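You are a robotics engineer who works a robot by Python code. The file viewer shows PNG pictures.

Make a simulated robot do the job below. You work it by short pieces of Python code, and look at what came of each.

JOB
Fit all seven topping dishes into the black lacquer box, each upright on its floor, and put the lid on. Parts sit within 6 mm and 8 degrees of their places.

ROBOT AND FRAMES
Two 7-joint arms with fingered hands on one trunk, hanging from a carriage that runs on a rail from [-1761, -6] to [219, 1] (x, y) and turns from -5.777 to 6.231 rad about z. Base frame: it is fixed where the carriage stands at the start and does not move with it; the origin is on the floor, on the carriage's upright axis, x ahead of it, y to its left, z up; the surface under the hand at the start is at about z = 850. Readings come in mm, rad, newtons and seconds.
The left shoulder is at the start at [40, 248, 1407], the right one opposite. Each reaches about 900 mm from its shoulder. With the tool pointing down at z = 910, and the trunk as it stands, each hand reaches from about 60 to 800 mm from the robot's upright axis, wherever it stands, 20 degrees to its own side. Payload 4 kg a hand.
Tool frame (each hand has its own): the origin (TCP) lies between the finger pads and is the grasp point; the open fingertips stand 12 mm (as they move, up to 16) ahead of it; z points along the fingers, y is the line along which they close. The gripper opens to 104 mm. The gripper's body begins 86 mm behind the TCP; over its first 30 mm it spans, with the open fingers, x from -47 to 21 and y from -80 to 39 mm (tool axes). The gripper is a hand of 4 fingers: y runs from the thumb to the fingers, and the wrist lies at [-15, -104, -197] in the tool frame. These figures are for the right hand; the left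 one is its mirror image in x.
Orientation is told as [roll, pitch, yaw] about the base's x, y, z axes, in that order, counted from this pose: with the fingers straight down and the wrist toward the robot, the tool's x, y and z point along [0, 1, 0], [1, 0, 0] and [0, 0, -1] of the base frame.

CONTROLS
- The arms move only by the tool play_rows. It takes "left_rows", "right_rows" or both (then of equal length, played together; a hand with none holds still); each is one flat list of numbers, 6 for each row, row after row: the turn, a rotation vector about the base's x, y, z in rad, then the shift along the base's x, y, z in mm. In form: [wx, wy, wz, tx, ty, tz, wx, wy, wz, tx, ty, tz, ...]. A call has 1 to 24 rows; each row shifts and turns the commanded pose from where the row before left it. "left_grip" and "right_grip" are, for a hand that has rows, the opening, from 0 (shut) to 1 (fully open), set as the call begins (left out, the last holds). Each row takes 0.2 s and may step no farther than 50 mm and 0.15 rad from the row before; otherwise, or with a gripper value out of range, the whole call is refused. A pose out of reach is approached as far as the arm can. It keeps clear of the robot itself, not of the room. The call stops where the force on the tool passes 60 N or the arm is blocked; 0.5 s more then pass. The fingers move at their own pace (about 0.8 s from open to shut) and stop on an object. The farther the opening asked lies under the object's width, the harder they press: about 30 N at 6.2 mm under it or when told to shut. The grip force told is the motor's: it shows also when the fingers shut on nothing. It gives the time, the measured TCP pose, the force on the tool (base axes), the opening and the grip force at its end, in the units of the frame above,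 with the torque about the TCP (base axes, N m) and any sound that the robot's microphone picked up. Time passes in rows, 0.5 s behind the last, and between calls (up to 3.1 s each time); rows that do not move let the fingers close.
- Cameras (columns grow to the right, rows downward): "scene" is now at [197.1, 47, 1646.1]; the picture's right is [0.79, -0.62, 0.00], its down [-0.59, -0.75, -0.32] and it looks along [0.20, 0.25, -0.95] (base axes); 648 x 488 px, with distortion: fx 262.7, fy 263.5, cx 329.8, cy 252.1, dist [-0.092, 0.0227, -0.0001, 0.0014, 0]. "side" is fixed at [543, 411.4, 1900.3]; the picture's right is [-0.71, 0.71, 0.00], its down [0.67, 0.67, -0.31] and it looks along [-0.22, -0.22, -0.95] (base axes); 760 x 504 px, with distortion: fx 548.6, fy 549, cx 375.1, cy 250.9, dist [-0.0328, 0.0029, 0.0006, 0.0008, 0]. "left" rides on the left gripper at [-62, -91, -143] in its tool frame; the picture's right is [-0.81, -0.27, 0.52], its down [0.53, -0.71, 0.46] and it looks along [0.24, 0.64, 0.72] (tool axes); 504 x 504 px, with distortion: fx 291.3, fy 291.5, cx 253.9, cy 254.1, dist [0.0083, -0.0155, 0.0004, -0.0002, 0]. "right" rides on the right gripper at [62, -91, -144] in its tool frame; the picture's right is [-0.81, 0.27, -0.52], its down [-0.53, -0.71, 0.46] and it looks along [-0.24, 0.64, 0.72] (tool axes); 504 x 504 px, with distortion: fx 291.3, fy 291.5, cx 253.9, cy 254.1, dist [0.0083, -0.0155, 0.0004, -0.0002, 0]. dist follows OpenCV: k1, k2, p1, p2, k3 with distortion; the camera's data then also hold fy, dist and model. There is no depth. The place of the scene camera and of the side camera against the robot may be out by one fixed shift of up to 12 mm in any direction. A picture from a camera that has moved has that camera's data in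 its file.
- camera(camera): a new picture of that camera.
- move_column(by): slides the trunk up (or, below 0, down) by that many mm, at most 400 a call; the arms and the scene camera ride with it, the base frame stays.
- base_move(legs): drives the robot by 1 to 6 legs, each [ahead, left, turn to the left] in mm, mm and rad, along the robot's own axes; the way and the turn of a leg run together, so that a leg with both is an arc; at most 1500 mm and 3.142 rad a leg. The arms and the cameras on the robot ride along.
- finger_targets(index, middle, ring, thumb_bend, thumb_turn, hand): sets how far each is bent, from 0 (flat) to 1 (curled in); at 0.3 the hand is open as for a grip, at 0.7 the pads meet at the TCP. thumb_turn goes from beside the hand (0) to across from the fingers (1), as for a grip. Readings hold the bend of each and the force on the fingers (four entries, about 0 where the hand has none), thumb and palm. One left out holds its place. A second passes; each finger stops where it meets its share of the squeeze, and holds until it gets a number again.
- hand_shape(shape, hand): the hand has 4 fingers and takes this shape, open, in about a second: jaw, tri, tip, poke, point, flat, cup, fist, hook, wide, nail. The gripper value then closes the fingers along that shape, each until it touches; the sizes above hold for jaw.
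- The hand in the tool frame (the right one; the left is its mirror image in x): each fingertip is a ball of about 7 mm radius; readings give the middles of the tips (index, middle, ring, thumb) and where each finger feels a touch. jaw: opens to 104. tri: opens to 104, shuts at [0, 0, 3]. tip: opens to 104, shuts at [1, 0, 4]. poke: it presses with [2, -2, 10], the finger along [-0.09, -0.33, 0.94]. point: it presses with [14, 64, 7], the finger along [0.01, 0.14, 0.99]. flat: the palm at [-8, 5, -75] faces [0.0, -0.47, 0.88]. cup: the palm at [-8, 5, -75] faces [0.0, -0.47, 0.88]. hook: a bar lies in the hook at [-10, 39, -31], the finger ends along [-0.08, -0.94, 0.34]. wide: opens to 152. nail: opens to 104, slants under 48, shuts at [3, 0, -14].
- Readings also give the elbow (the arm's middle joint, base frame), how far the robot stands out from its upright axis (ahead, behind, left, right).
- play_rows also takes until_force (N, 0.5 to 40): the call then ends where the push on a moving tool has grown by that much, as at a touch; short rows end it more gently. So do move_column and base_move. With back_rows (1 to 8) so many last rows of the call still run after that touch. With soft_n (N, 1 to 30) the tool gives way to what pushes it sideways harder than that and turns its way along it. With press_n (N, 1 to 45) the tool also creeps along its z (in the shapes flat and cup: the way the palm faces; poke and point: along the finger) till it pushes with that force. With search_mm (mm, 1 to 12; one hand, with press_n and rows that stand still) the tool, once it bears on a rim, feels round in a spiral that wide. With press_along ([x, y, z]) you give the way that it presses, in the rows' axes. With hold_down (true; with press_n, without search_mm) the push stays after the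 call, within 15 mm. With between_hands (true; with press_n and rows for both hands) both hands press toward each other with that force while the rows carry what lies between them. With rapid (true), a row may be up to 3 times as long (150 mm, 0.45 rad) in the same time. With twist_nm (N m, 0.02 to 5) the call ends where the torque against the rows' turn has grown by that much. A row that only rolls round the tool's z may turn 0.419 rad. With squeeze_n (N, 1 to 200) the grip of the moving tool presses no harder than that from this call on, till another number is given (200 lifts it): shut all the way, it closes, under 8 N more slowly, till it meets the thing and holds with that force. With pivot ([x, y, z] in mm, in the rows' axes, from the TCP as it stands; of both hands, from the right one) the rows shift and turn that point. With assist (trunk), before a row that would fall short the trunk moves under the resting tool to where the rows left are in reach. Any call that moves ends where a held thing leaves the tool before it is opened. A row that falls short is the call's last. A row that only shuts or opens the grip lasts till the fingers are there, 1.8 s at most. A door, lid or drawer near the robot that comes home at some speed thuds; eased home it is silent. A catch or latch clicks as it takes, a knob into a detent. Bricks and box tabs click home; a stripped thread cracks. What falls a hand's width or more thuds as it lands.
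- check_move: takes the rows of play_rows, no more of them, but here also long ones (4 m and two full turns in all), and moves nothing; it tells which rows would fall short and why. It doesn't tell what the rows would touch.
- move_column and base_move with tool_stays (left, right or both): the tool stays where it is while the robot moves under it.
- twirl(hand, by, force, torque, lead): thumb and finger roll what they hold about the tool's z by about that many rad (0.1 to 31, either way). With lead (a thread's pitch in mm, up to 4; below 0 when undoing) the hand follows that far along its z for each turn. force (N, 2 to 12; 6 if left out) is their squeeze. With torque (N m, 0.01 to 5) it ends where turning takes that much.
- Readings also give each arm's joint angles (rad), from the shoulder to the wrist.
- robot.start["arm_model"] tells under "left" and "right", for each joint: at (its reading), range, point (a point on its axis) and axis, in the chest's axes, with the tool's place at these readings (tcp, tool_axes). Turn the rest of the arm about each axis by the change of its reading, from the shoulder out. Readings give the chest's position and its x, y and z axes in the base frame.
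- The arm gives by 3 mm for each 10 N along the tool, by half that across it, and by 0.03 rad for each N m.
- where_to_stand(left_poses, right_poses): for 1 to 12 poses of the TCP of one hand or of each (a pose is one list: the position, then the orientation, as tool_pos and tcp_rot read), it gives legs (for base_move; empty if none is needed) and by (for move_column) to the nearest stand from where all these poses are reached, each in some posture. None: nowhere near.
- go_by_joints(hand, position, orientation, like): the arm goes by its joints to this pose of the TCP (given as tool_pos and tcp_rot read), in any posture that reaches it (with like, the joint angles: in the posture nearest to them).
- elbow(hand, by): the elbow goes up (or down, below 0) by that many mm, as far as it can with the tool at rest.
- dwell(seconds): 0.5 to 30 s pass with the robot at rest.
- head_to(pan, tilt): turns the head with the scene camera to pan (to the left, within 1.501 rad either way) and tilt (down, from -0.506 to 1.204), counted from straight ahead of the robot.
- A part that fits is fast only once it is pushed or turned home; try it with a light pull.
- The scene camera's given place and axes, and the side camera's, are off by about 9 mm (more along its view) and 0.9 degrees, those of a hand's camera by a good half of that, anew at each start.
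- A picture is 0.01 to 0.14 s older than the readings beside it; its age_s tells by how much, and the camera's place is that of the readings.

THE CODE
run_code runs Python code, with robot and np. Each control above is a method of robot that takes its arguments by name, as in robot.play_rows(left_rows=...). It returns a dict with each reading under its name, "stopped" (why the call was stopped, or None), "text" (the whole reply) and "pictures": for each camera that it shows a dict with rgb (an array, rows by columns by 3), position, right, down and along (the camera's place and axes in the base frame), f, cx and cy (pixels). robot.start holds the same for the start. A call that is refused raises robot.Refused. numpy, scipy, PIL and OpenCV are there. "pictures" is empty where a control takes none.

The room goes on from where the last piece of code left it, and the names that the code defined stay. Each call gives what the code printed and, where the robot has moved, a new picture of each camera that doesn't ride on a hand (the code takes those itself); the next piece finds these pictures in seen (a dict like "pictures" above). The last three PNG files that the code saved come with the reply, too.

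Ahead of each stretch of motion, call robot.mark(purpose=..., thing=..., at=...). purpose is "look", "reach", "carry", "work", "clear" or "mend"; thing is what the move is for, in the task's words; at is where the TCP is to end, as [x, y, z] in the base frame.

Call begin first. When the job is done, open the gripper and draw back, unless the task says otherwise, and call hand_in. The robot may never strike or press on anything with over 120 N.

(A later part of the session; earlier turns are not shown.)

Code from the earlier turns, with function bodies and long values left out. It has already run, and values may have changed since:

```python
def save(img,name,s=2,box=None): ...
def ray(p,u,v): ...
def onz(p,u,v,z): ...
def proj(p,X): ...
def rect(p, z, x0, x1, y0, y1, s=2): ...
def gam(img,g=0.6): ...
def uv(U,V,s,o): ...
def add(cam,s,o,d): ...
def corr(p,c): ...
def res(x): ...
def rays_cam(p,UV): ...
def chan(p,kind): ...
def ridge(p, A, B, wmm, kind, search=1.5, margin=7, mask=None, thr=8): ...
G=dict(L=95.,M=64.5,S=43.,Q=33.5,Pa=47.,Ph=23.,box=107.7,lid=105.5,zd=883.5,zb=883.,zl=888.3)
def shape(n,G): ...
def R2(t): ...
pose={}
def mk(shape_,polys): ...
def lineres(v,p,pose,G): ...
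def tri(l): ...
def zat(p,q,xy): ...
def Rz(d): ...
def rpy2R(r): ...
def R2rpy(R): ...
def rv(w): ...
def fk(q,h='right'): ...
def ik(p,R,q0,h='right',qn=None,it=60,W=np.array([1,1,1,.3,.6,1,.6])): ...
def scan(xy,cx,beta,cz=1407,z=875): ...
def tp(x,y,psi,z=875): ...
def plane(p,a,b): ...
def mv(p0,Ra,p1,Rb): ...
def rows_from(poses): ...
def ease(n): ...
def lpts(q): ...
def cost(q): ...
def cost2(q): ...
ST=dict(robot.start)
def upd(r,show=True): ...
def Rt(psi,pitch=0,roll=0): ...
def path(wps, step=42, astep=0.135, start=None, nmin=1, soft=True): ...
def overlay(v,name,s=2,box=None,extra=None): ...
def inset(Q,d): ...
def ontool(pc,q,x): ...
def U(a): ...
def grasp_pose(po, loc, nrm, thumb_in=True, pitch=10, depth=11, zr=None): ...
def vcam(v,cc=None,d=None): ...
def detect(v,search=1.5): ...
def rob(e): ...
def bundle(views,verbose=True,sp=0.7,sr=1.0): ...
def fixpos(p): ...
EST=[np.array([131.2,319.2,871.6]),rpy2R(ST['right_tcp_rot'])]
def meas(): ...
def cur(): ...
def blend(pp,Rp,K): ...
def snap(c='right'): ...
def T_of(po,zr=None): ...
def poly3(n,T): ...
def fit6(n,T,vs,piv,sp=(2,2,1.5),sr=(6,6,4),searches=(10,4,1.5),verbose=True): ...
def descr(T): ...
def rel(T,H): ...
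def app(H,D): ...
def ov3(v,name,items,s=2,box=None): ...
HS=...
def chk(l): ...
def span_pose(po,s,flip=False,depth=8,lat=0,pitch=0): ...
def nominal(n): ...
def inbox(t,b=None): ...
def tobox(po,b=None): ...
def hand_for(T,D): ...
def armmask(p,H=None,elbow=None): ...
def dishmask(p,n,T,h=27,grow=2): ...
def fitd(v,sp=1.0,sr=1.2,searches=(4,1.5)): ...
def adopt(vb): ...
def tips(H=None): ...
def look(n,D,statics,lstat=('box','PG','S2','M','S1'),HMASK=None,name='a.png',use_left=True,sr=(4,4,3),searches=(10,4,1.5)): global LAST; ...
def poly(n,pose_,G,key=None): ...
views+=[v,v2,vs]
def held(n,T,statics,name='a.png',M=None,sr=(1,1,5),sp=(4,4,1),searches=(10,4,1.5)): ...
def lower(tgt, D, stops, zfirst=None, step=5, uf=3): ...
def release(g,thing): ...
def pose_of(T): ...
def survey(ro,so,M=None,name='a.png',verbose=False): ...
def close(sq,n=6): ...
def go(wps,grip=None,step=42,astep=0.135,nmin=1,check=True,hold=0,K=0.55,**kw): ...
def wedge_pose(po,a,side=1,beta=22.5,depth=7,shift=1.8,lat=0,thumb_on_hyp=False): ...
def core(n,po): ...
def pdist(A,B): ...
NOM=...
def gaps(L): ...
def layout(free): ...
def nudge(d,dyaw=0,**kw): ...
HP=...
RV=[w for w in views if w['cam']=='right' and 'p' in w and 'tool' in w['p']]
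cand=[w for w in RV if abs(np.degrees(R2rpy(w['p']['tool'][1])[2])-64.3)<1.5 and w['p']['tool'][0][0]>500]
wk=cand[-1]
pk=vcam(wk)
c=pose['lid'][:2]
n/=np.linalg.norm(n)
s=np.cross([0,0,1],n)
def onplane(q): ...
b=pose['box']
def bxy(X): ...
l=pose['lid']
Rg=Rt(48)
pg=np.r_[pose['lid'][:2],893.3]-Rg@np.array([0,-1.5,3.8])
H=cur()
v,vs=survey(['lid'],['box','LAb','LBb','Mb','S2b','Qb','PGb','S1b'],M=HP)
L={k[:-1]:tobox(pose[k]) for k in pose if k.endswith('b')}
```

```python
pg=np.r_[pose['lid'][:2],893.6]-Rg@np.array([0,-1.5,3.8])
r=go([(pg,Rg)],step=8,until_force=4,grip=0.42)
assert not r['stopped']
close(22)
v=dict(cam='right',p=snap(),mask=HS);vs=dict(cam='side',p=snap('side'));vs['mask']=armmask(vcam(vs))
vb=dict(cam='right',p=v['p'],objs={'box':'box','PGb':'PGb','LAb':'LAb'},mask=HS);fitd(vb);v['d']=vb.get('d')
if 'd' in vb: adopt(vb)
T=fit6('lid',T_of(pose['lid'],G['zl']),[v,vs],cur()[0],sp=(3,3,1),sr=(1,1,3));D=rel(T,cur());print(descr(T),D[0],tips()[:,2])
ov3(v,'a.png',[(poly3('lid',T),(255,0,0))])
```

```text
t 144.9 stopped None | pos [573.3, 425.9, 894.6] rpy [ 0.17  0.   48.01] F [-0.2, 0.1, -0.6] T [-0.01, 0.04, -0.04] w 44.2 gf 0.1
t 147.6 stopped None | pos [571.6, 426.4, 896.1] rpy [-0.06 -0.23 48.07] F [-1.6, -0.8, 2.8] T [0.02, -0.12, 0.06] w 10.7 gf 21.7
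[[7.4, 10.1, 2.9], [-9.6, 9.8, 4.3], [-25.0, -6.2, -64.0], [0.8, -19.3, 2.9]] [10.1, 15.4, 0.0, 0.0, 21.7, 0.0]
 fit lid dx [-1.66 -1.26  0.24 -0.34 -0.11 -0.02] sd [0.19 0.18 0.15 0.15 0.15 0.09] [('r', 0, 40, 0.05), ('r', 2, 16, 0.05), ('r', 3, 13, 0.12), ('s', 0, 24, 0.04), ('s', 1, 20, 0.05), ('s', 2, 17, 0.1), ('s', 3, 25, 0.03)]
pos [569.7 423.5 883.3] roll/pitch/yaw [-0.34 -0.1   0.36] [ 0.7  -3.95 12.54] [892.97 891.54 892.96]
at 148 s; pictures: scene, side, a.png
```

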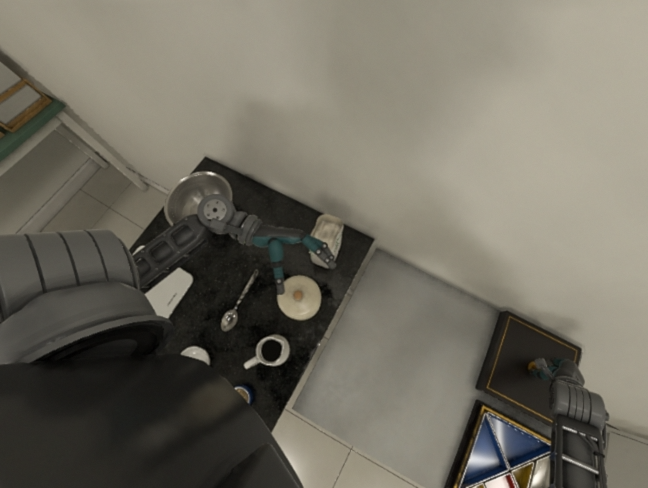

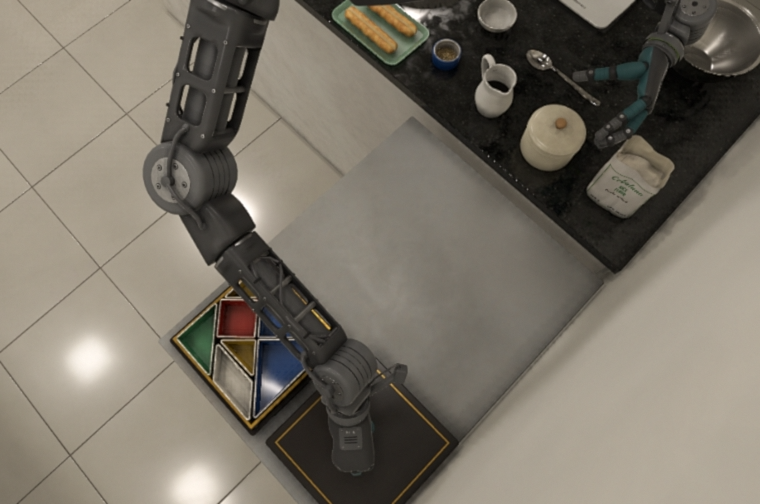

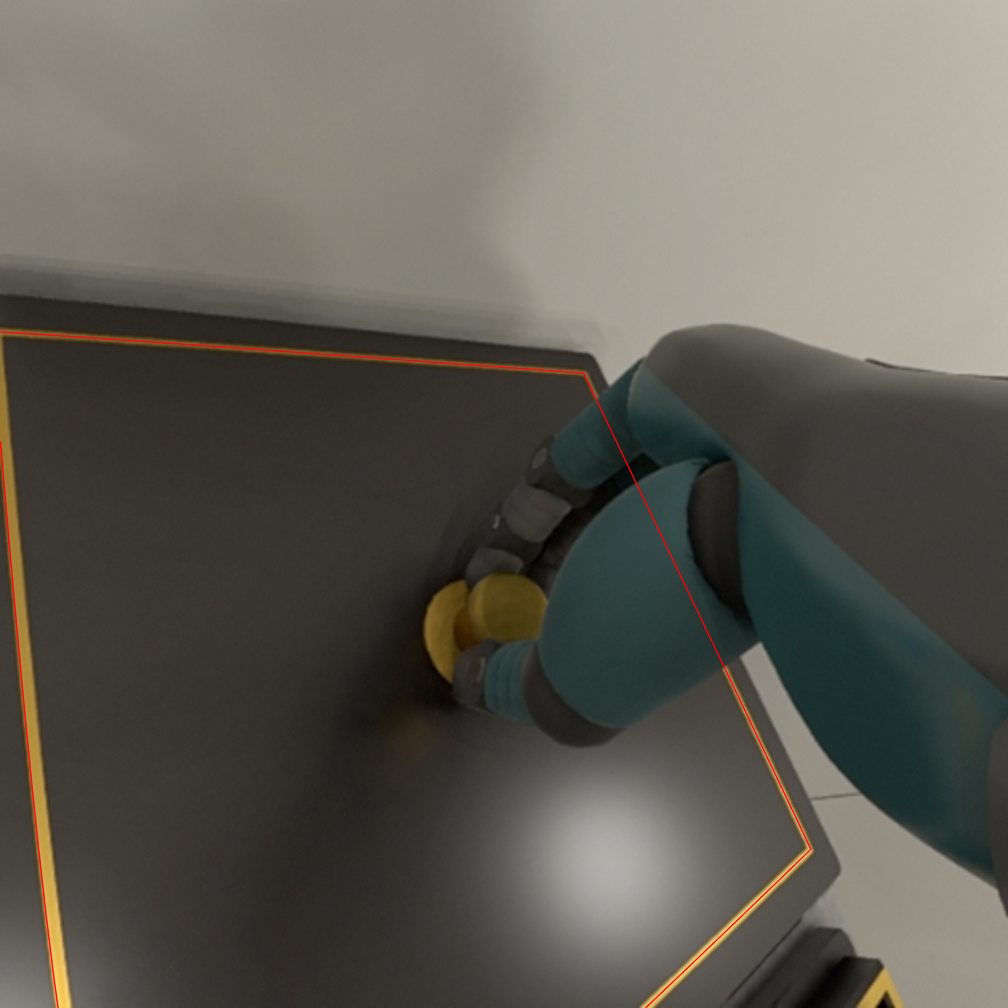

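```python
robot.mark(purpose='carry',thing='lid of the black lacquer box',at=[585,160,905])
H=cur();r=go([(H[0]+[0,-2,14],H[1]),(H[0]+[1,-8,58],H[1])],step=14,hold=2)
print(ST['right_fingertips'],ST['right_finger forces'],[l for l in r['text'].split('\n') if 'right_mean' in l])
def lidlook(D,statics,name='a.png',searches=(14,5,1.5)):
    v=dict(cam='right',p=snap(),mask=HS);vs=dict(cam='side',p=snap('side'));vs['mask']=armmask(vcam(vs))
    T=fit6('lid',app(cur(),D),[v,vs],cur()[0],sp=(3,3,2),sr=(4,4,4),searches=searches)
    print(descr(T),'corners z',poly3('lid',T)[:,2],'in box',tobox(pose_of(T)))
    ov3(v,name,[(poly3('lid',T),(255,0,0)),(poly('box',pose['box'],G),(0,255,0))]);global LAST;LAST=(v,vs);return T,rel(T,cur())
T,D=lidlook(D,{});print(D[0])
```

```text
t 149.2 stopped None | pos [573.4, 418.4, 954.1] rpy [-0.06 -0.11 48.07] F [0.2, 0.4, -3.3] T [-0.01, 0.01, 0.01] w 10.5 gf 21.6
[[8.7, 10.9, 3.8], [-9.0, 10.4, 4.1], [-24.8, -4.8, -64.5], [0.5, -18.2, 3.4]] [10.6, 14.4, 0.0, 0.0, 19.9, 0.0] ['right_mean force: [-0.04, 0.07, -3.55]']
 fit lid dx [ 0.12  0.76 -1.18 -0.32  2.85 -0.87] sd [0.18 0.17 0.14 0.14 0.15 0.09] [('r', 0, 40, 0.03), ('r', 2, 16, 0.04), ('r', 3, 13, 0.05), ('s', 0, 24, 0.03), ('s', 1, 21, 0.04), ('s', 2, 16, 0.05), ('s', 3, 24, 0.03)]
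pos [569.9 416.5 940.5] roll/pitch/yaw [-0.68  2.63 -0.48] corners z [934.3  944.08 946.61 936.83] in box [-12.67 258.91  -0.61]
[ 1.59 -3.75 13.53]
at 149 s; pictures: scene, side, a.png
```

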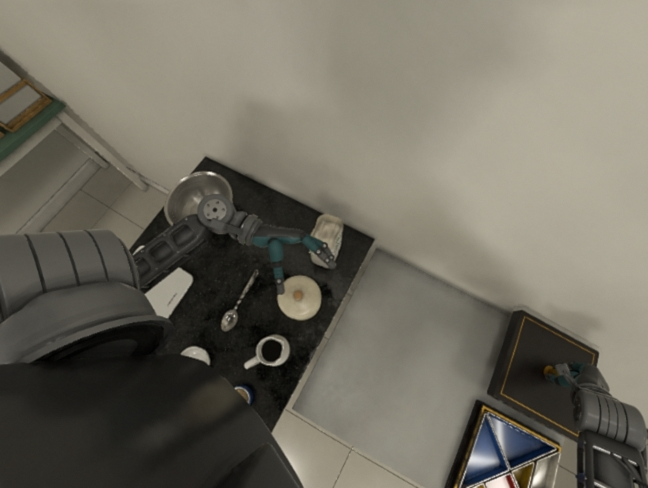

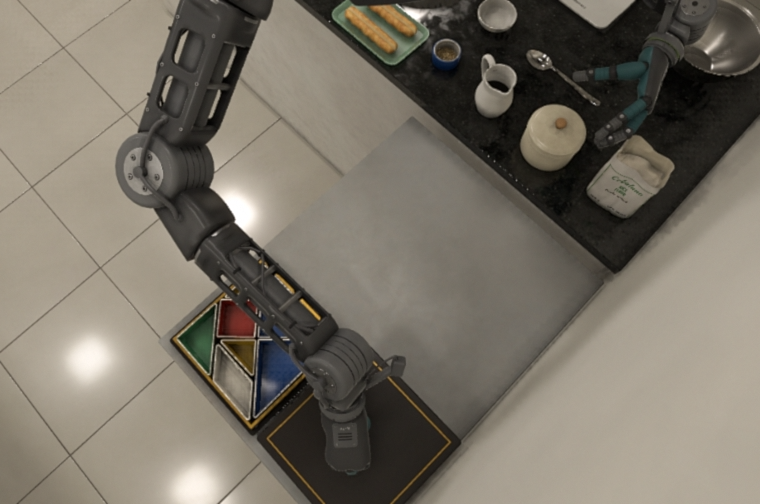

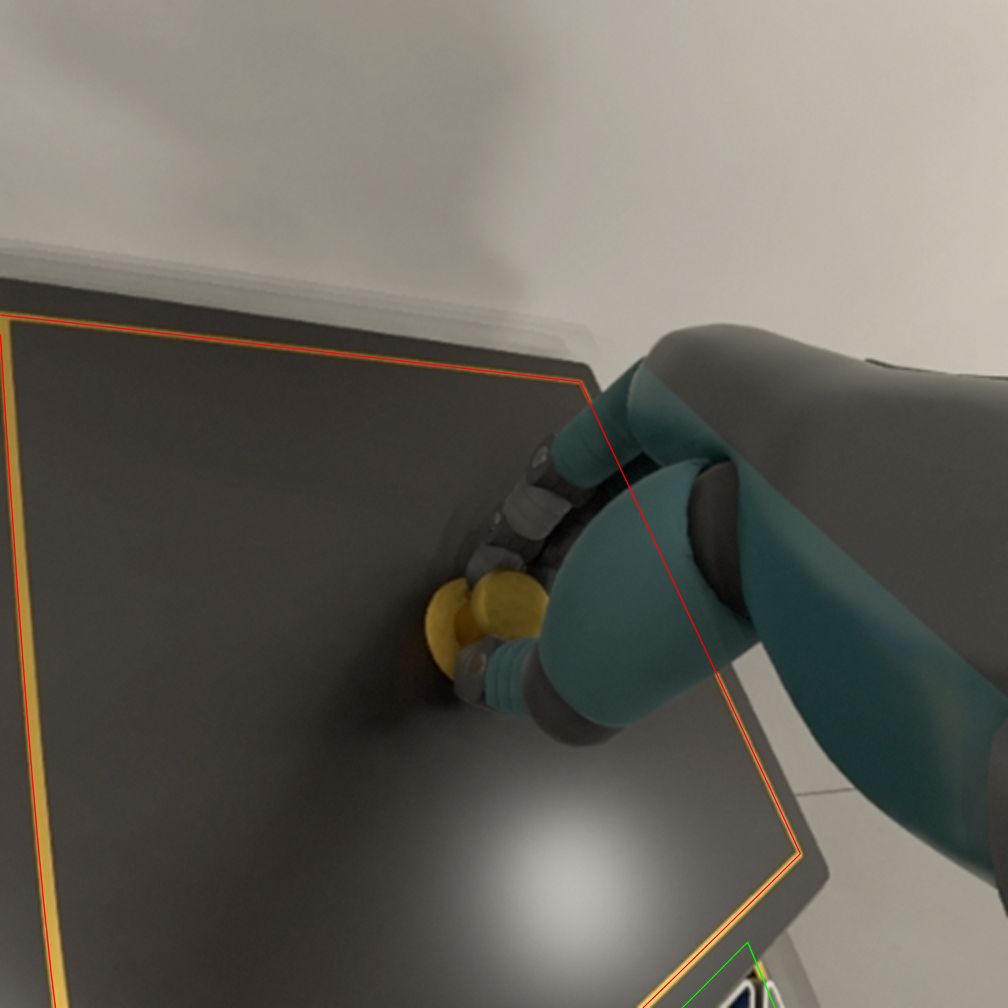

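```python
tgt=pose['box'].copy();Hh=hand_for(T_of(tgt,928),D);print(Hh[0],np.degrees(R2rpy(Hh[1])))
r=go([(Hh[0]+[-6,130,14],Hh[1]),(Hh[0]+[0,16,10],Hh[1]),Hh],step=28,hold=1)
print(ST['right_fingertips'],ST['right_finger forces'],ST['right_joint angles'])
T,D=lidlook(D,{});print(D[0]);save(LAST[1]['p']['rgb'],'b.png',5,(140,230,370,450));save(gam(snap('left')['rgb'],0.7),'c.png',8,(290,240,410,400))
```

```text
[586.22 159.17 941.71] [-1.51 -2.32 48.67]
t 151.8 stopped None | pos [584.1, 157.6, 941.8] rpy [-1.03 -2.23 48.7 ] F [0.1, 0.7, -3.4] T [0.03, 0.01, 0.02] w 11.0 gf 22.0
[[9.9, 11.2, 3.9], [-9.0, 10.4, 4.1], [-25.8, -4.1, -65.5], [0.1, -16.4, 2.3]] [9.7, 13.2, 0.0, 0.1, 21.1, 0.0] [-0.031, 1.573, -0.845, 2.019, 0.061, -0.654, 1.745]
 fit lid dx [ 0.84  1.01 -0.07 -0.78  2.07  3.49] sd [0.2  0.17 0.13 0.11 0.12 0.09] [('r', 0, 39, 0.05), ('r', 2, 18, 0.05), ('r', 3, 13, 0.05), ('s', 0, 40, 0.05), ('s', 1, 30, 0.04), ('s', 2, 13, 0.08), ('s', 3, 40, 0.04)]
pos [582.4 157.4 928.1] roll/pitch/yaw [-0.56  2.34  3.63] corners z [922.73 931.44 933.53 924.82] in box [-0.77 -0.2   3.5 ]
[ 1.66 -2.97 13.49]
at 152 s; pictures: scene, side, a.png, b.png, c.png
```

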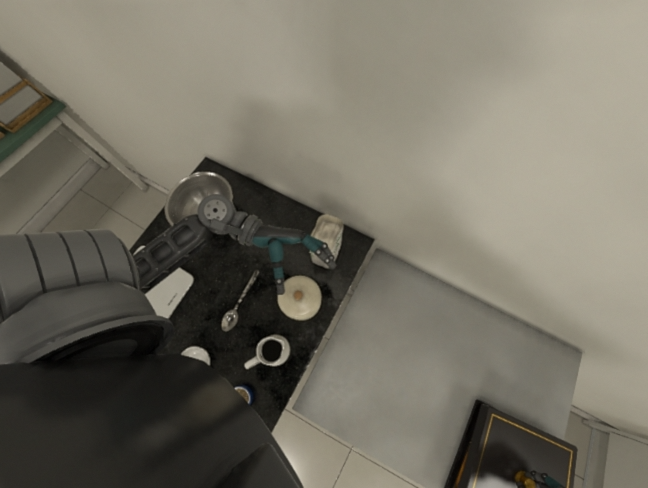

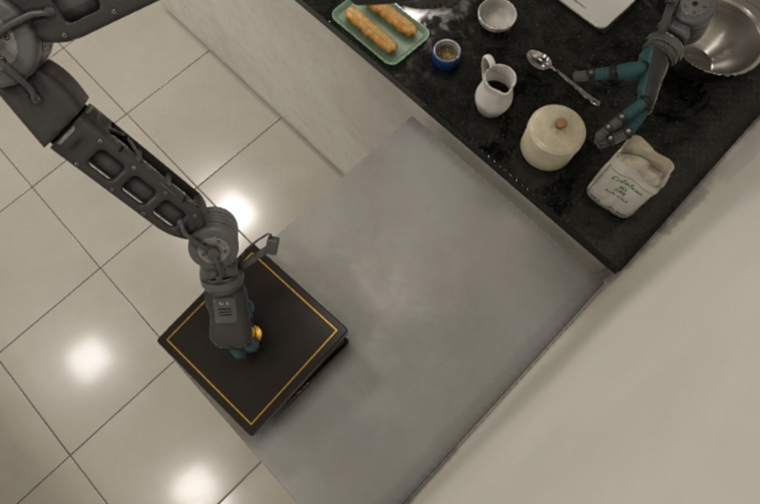

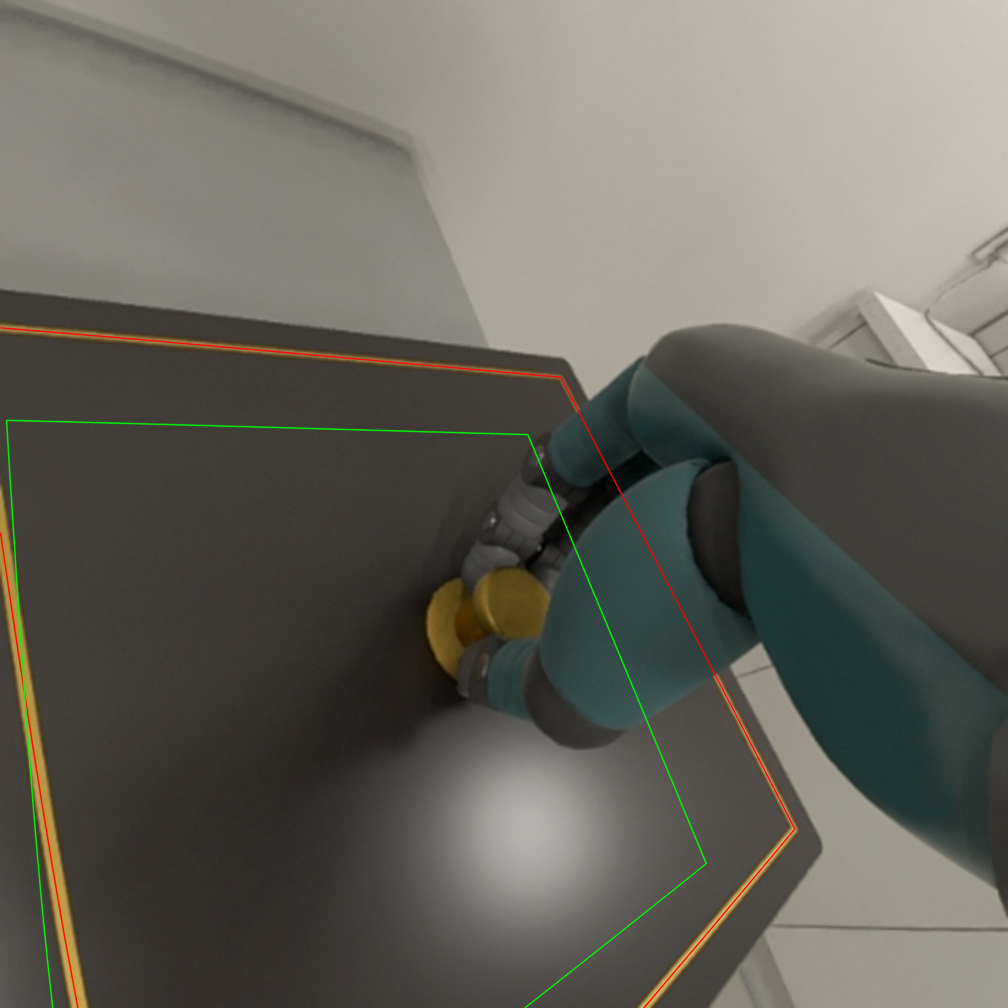

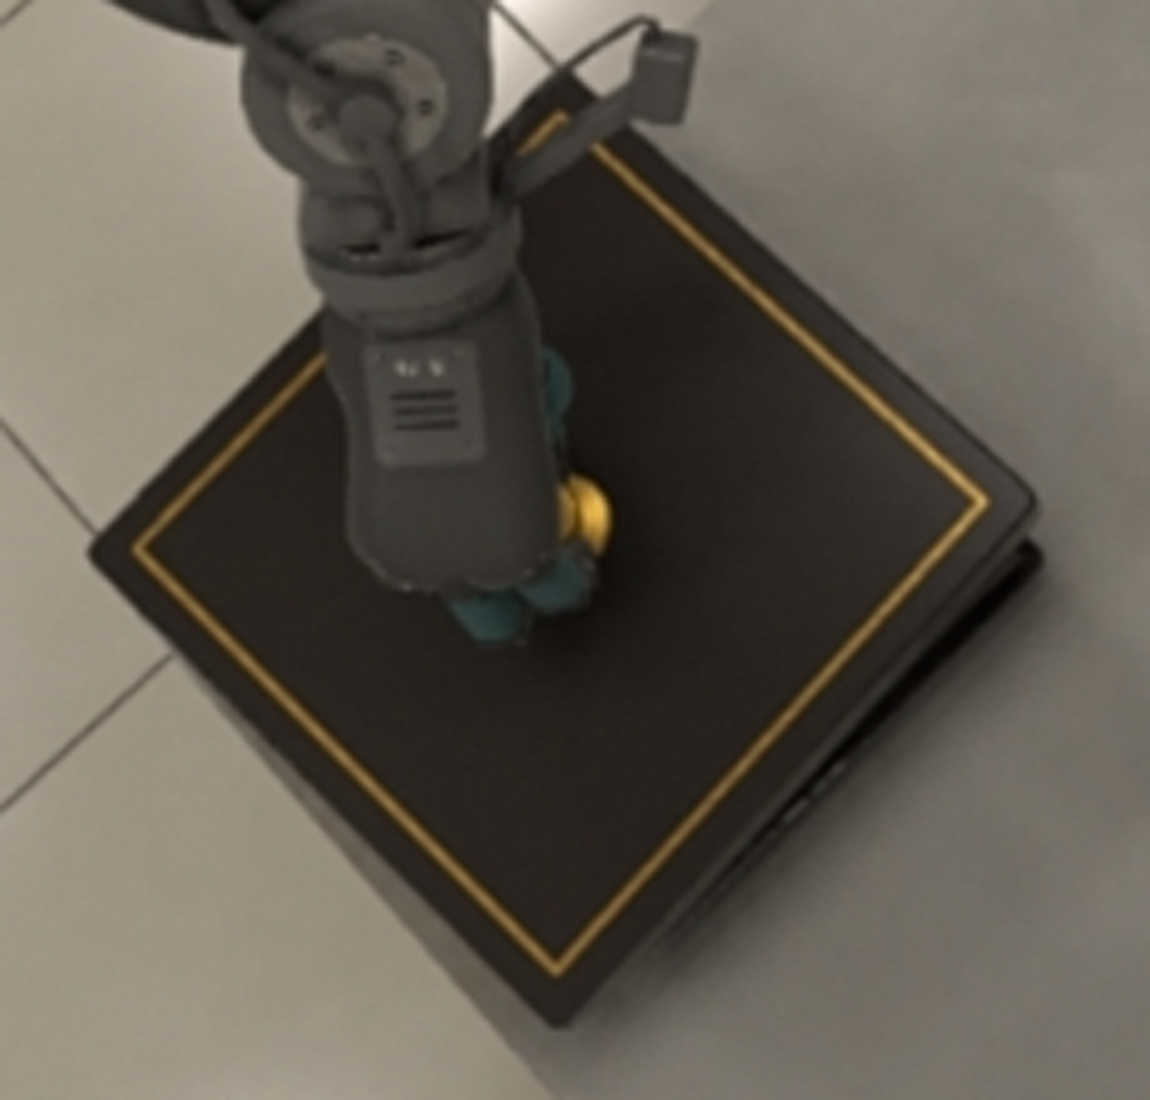

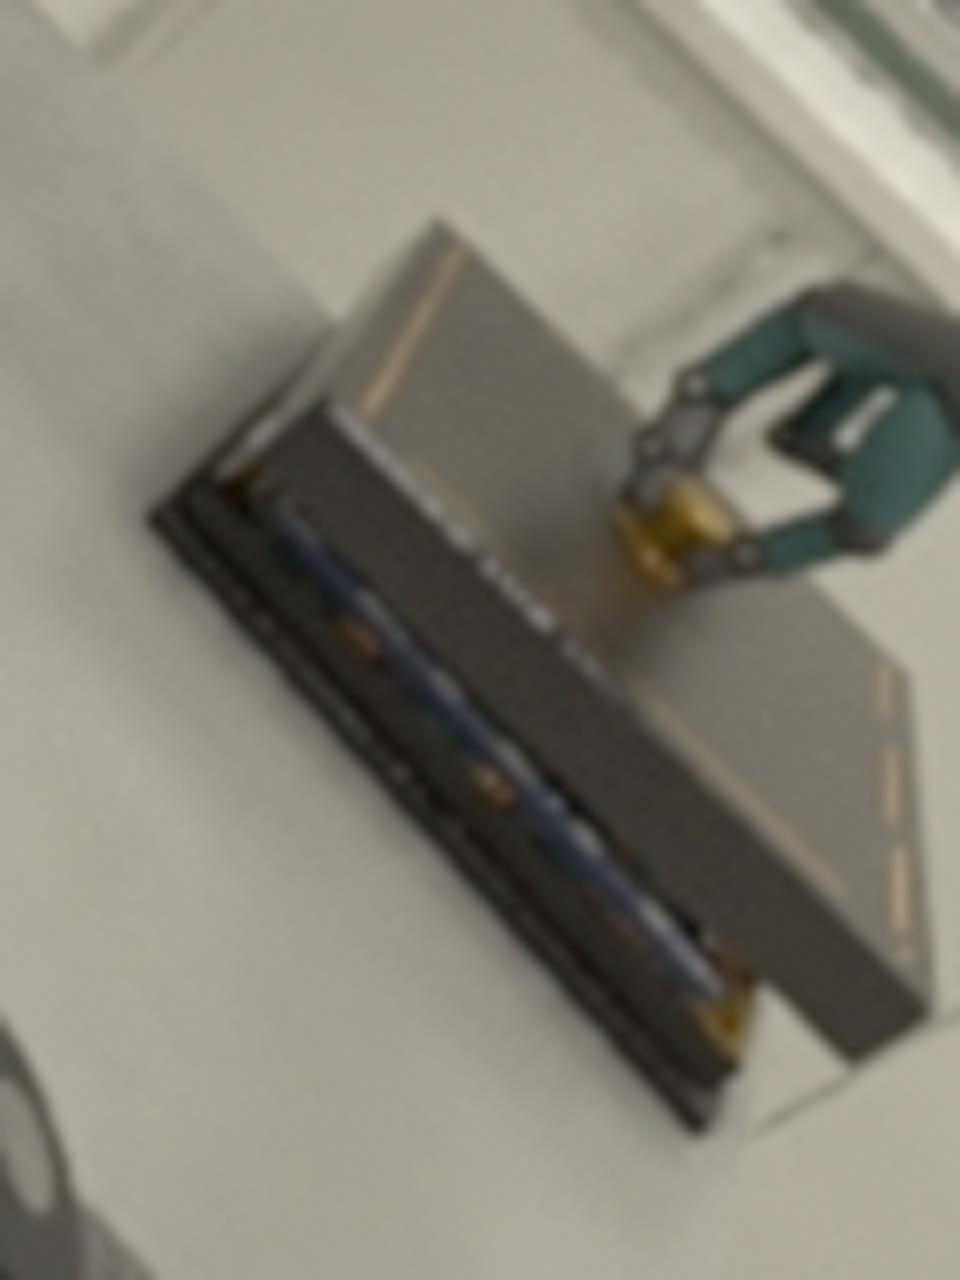

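```python
def bottom(T): return tobox([*(T[0]-T[1][:,2]*32.5)[:2],pose_of(T)[2]])
Hh=hand_for(T_of(tgt,920.5),D);print(Hh[0],np.degrees(R2rpy(Hh[1])))
r=go([(Hh[0]+[0,0,5],Hh[1]),Hh],step=4,astep=0.03,until_force=2.5)
print(ST['right_fingertips'],ST['right_finger forces'])
T,D=lidlook(D,{});print(D[0],'bottom',bottom(T))
```

```text
[585.32 158.21 934.23] [-2.49 -4.32 45.25]
t 153.2 stopped None | pos [585.9, 159.2, 932.8] rpy [-2.18 -4.3  45.21] F [0.5, -0.2, -4.0] T [-0.02, -0.01, 0.0] w 10.8 gf 21.7
[[9.9, 11.2, 3.9], [-9.0, 10.4, 4.1], [-25.8, -4.1, -65.5], [0.1, -16.4, 2.3]] [10.1, 11.8, 0.0, 0.0, 20.5, 0.0]
 fit lid dx [ 0.08 -0.07 -0.08 -0.04 -0.19 -1.31] sd [0.2  0.21 0.16 0.13 0.15 0.1 ] [('r', 0, 40, 0.13), ('r', 2, 17, 0.21), ('r', 3, 14, 0.17), ('s', 0, 40, 0.31), ('s', 1, 32, 0.07), ('s', 2, 13, 0.57), ('s', 3, 40, 0.06)]
pos [583.6 158.1 919.6] roll/pitch/yaw [ 0.08 -0.05 -1.2 ] corners z [919.86 919.69 919.39 919.56] in box [ 0.4   0.54 -1.32]
[ 1.56 -2.92 13.58] bottom [ 0.43  0.58 -1.32]
at 153 s; pictures: scene, side, a.png
```

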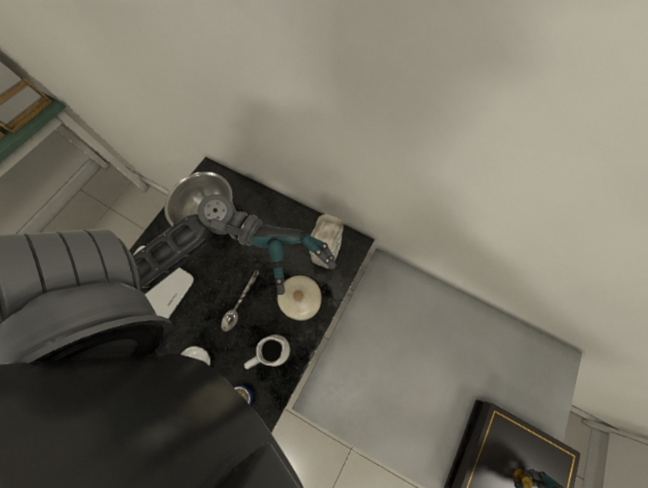

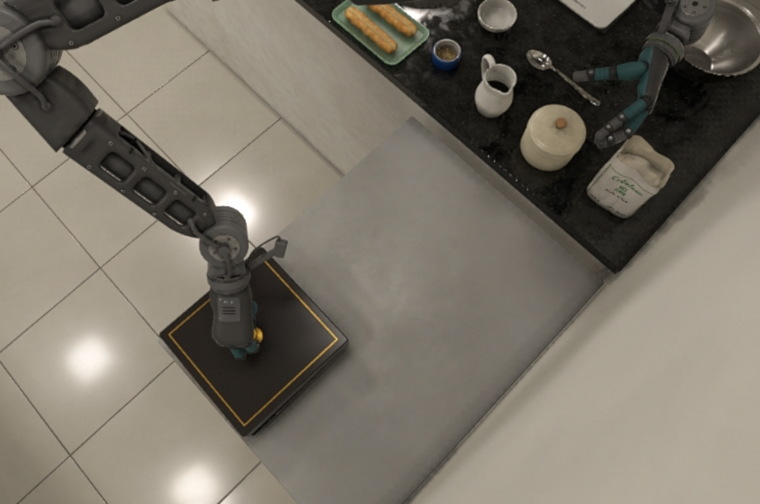

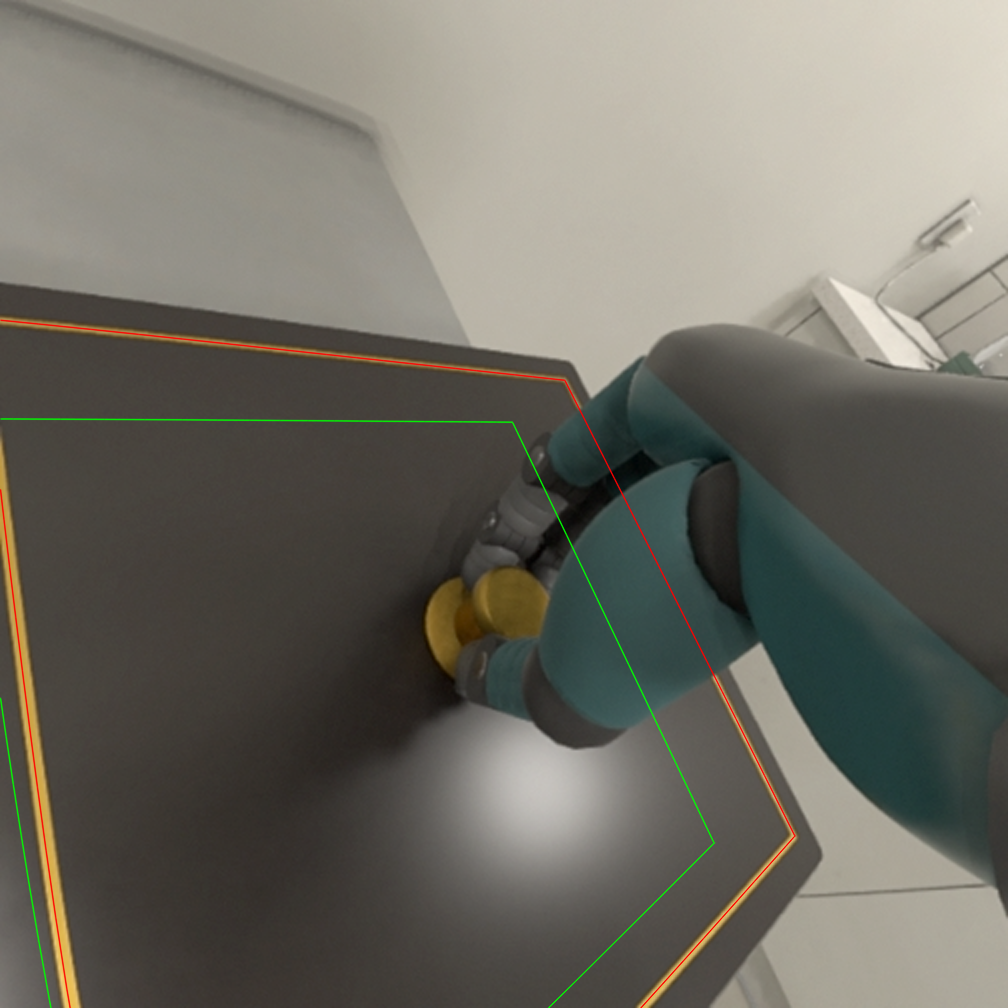

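```python
r=upd(robot.dwell(seconds=1.0))
T,D=lidlook(D,{},searches=(8,3,1.5));print('bottom',bottom(T),ST['time_s'])
T2,D2=lidlook(D,{},searches=(8,3,1.5));print('bottom',bottom(T2),ST['time_s'])
```

```text
t 154.2 stopped None | pos [586.1, 159.1, 933.1] rpy [-2.18 -4.3  45.21] F [0.0, 0.4, -3.4] T [-0.03, 0.0, -0.01] w 10.8 gf 22.0
 fit lid dx [ 0.21 -0.1   0.13  0.04 -0.01  0.12] sd [0.2  0.21 0.15 0.13 0.14 0.1 ] [('r', 0, 40, 0.11), ('r', 2, 17, 0.18), ('r', 3, 14, 0.16), ('s', 0, 40, 0.35), ('s', 1, 32, 0.07), ('s', 2, 13, 0.47), ('s', 3, 40, 0.09)]
pos [583.8 158.  919.8] roll/pitch/yaw [ 0.12 -0.05 -1.07] corners z [920.08 919.88 919.43 919.64] in box [ 0.62  0.44 -1.2 ]
bottom [ 0.65  0.51 -1.2 ] 154.2
 fit lid dx [ 0.01  0.    0.   -0.01  0.   -0.  ] sd [0.2  0.21 0.15 0.13 0.14 0.1 ] [('r', 0, 40, 0.13), ('r', 2, 17, 0.22), ('r', 3, 14, 0.17), ('s', 0, 40, 0.35), ('s', 1, 32, 0.07), ('s', 2, 13, 0.47), ('s', 3, 40, 0.08)]
pos [583.8 158.  919.8] roll/pitch/yaw [ 0.11 -0.05 -1.07] corners z [920.06 919.87 919.46 919.65] in box [ 0.63  0.44 -1.2 ]
bottom [ 0.66  0.51 -1.2 ] 154.2
at 154 s; pictures: scene, side, a.png
```

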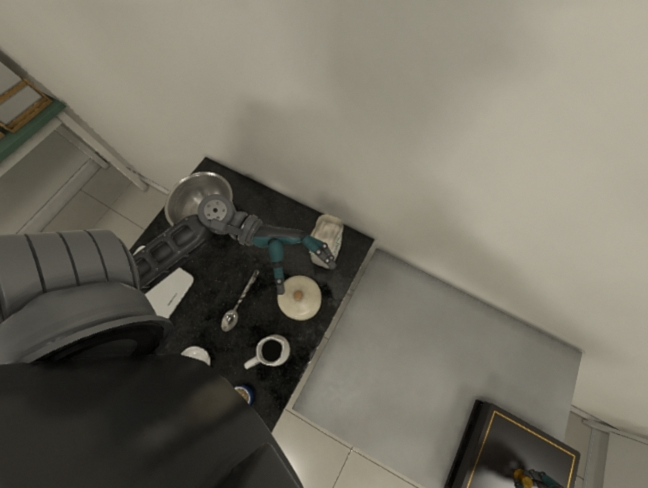

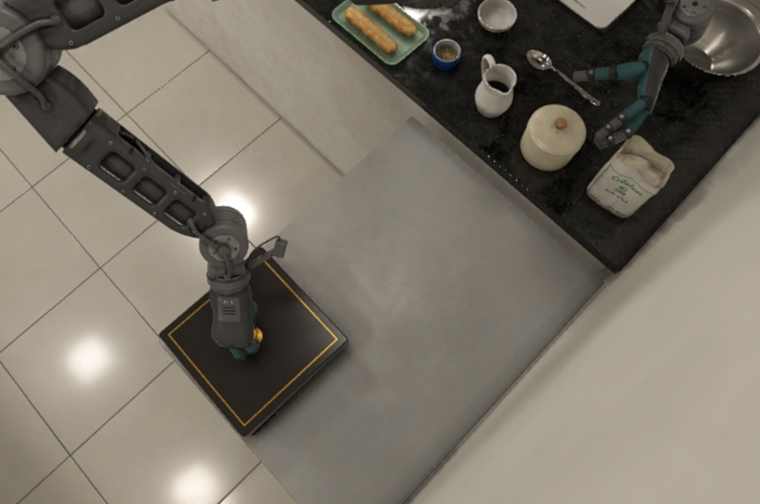

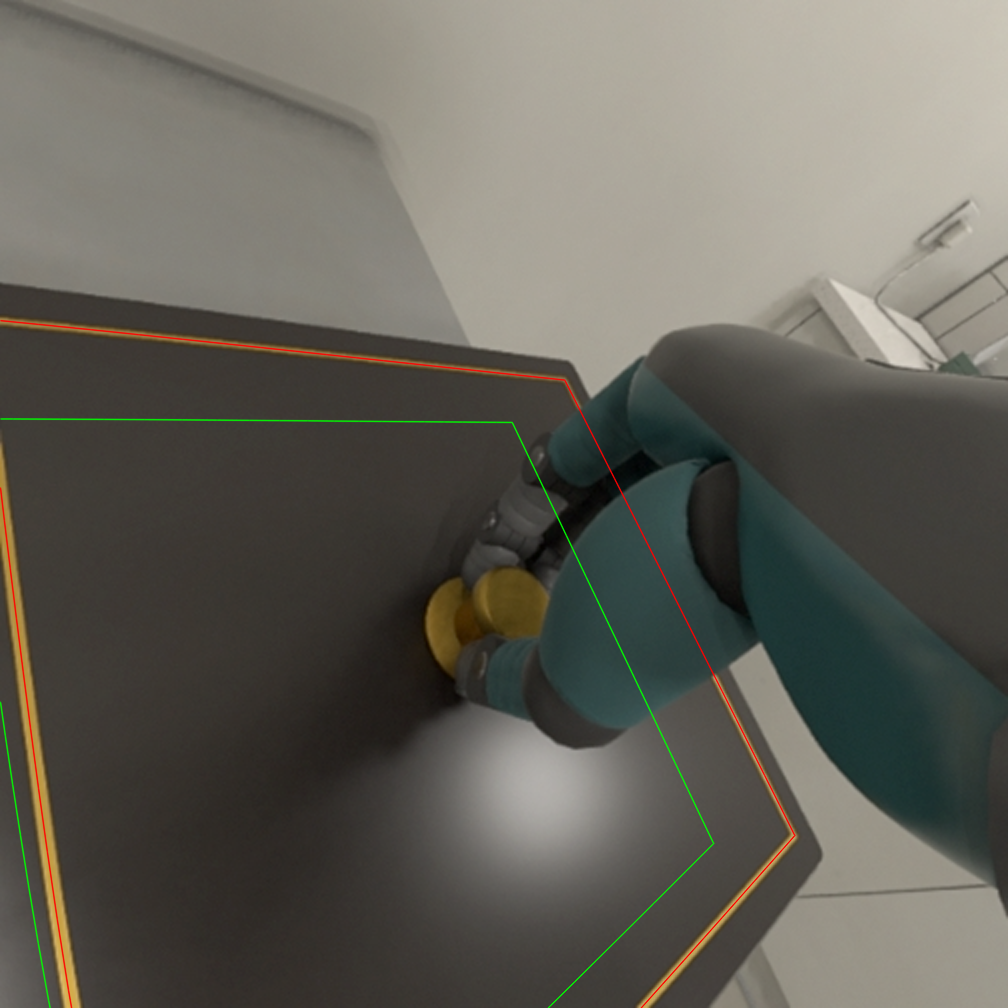

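```python
v,vs=LAST
Ts=fit6('lid',T,[vs],T[0],sp=(3,3,0.7),sr=(0.2,0.2,2),searches=(4,1.5));print(descr(Ts),bottom(Ts))
EST[0]=EST[0]+(Ts[0]-T[0])*0.8;T=(T[0]+(Ts[0]-T[0])*0.8,Ts[1]);D=rel(T,cur())
W=[hand_for(T_of(tgt,z),D) for z in (916,897)]
r=go(W,step=3,astep=0.012,until_force=2.5,K=0.8)
print(ST['right_fingertips'],ST['right_finger forces'])
T,D=lidlook(D,{},searches=(10,3,1.5));print('bottom',bottom(T))
```

```text
fit lid dx [ 0.15  0.65 -0.06  0.04  0.01  0.14] sd [0.19 0.26 0.62 0.18 0.2  0.14] [('s', 0, 40, 0.04), ('s', 1, 32, 0.03), ('s', 2, 13, 0.05), ('s', 3, 40, 0.03)]
pos [583.9 158.7 919.7] roll/pitch/yaw [ 0.16 -0.04 -0.93] [ 0.8   1.18 -1.06]
t 156.2 stopped stopped in row 7 (right hand): the force on the tool changed by as much as was asked; the commanded pose now lies on the row's line, as far along as the tool got | pos [584.6, 158.2, 919.4] rpy [-2.46 -4.35 46.12] F [0.9, 0.3, -3.4] T [-0.01, -0.01, 0.04] w 10.8 gf 22.3
  off target by [-0.41 -0.18  8.72]
[[9.3, 11.0, 4.8], [-9.0, 10.4, 4.1], [-25.8, -4.1, -65.5], [0.1, -16.4, 2.3]] [12.1, 12.3, 0.1, 0.0, 20.5, 0.0]
 fit lid dx [ 0.17 -0.56  0.1   0.42 -0.11 -0.18] sd [0.19 0.18 0.13 0.12 0.13 0.09] [('r', 0, 40, 0.03), ('r', 2, 17, 0.03), ('r', 3, 13, 0.02), ('s', 0, 40, 0.03), ('s', 1, 32, 0.05), ('s', 2, 14, 0.1), ('s', 3, 40, 0.04)]
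pos [583.  157.  905.8] roll/pitch/yaw [ 0.5  -0.31 -0.22] corners z [907.31 906.15 904.28 905.44] in box [-0.18 -0.61 -0.35]
bottom [-0.   -0.33 -0.35]
at 156 s; pictures: scene, side, a.png
```

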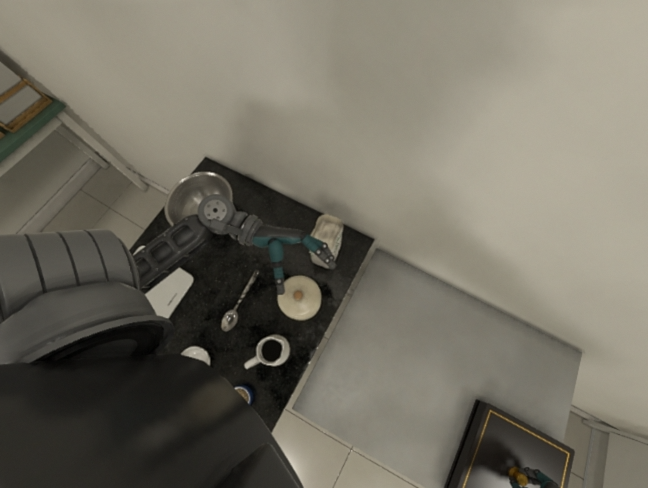

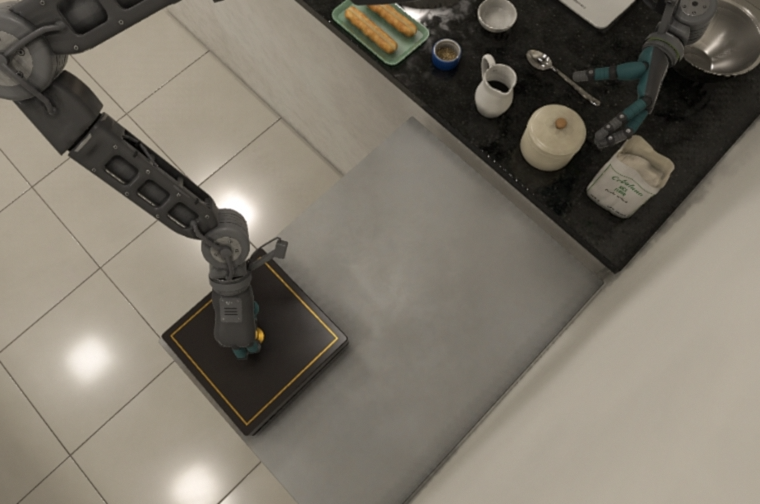

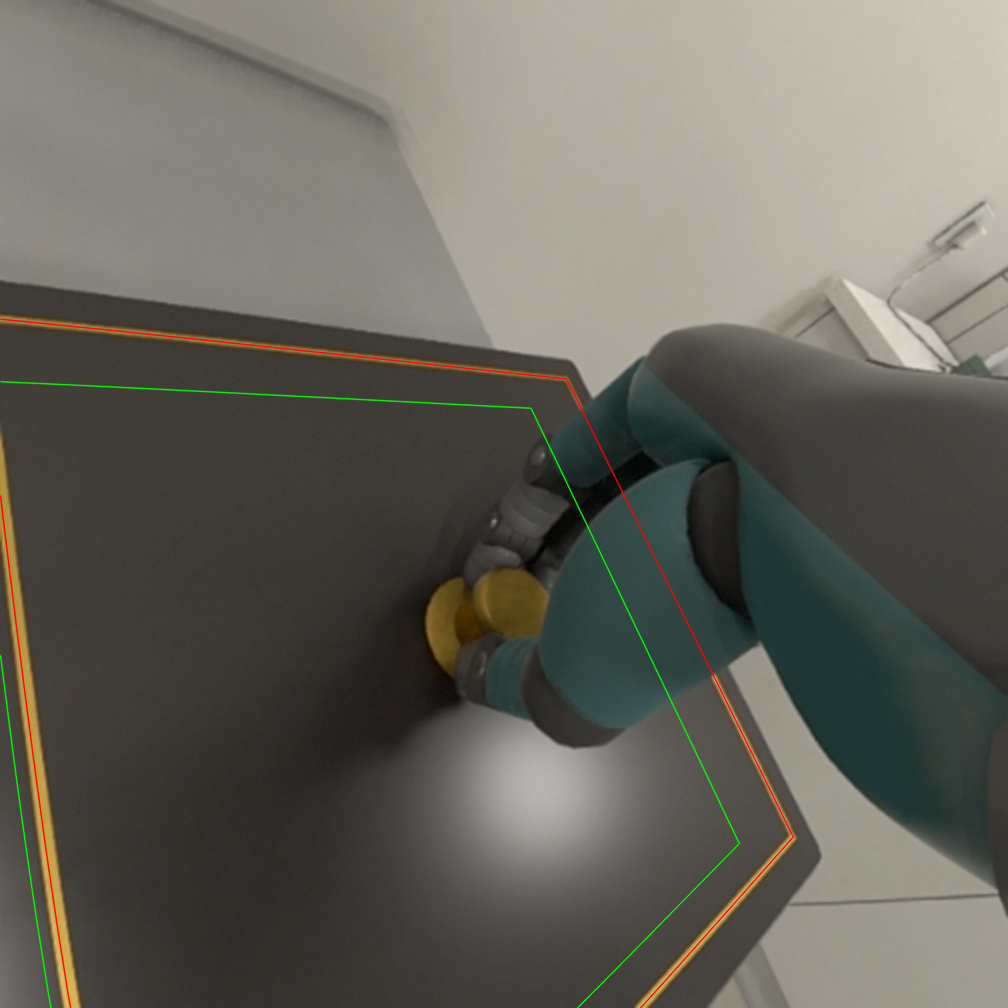

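```python
r=go([hand_for(T_of(tgt,900),D),hand_for(T_of(tgt,886),D)],step=2,astep=0.012,until_force=4.5,K=0.8)
print(ST['right_fingertips'],ST['right_finger forces'],[l for l in r['text'].split('\n') if 'sound' in l or 'hear' in l])
T,D=lidlook(D,{},searches=(10,3,1.5));print('bottom',bottom(T))
save(gam(snap('left')['rgb'],0.6),'c.png',8,(290,250,410,400))
```

```text
t 158.6 stopped stopped in row 10 (right hand): the force on the tool changed by as much as was asked; the commanded pose now lies on the row's line, as far along as the tool got | pos [585.7, 159.2, 907.6] rpy [-2.81 -3.67 46.81] F [0.1, -0.7, -2.2] T [-0.02, -0.02, 0.02] w 10.7 gf 21.6
  off target by [0.86 0.26 8.01]
[[9.3, 11.0, 4.8], [-9.0, 10.4, 4.1], [-25.8, -4.1, -65.5], [0.0, -16.2, 3.0]] [12.4, 12.8, 0.0, 0.0, 21.2, 0.0] []
 fit lid dx [-0.9  -0.02  0.17  0.18  0.1  -0.4 ] sd [0.2  0.18 0.13 0.12 0.13 0.09] [('r', 0, 40, 0.04), ('r', 2, 17, 0.03), ('r', 3, 13, 0.02), ('s', 0, 40, 0.03), ('s', 1, 31, 0.03), ('s', 2, 14, 0.05), ('s', 3, 40, 0.02)]
pos [583.1 157.8 894.2] roll/pitch/yaw [-0.05  0.01  0.04] corners z [894.07 894.12 894.31 894.27] in box [-0.05  0.23 -0.09]
bottom [-0.05  0.2  -0.09]
at 159 s; pictures: scene, side, a.png, c.png
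```

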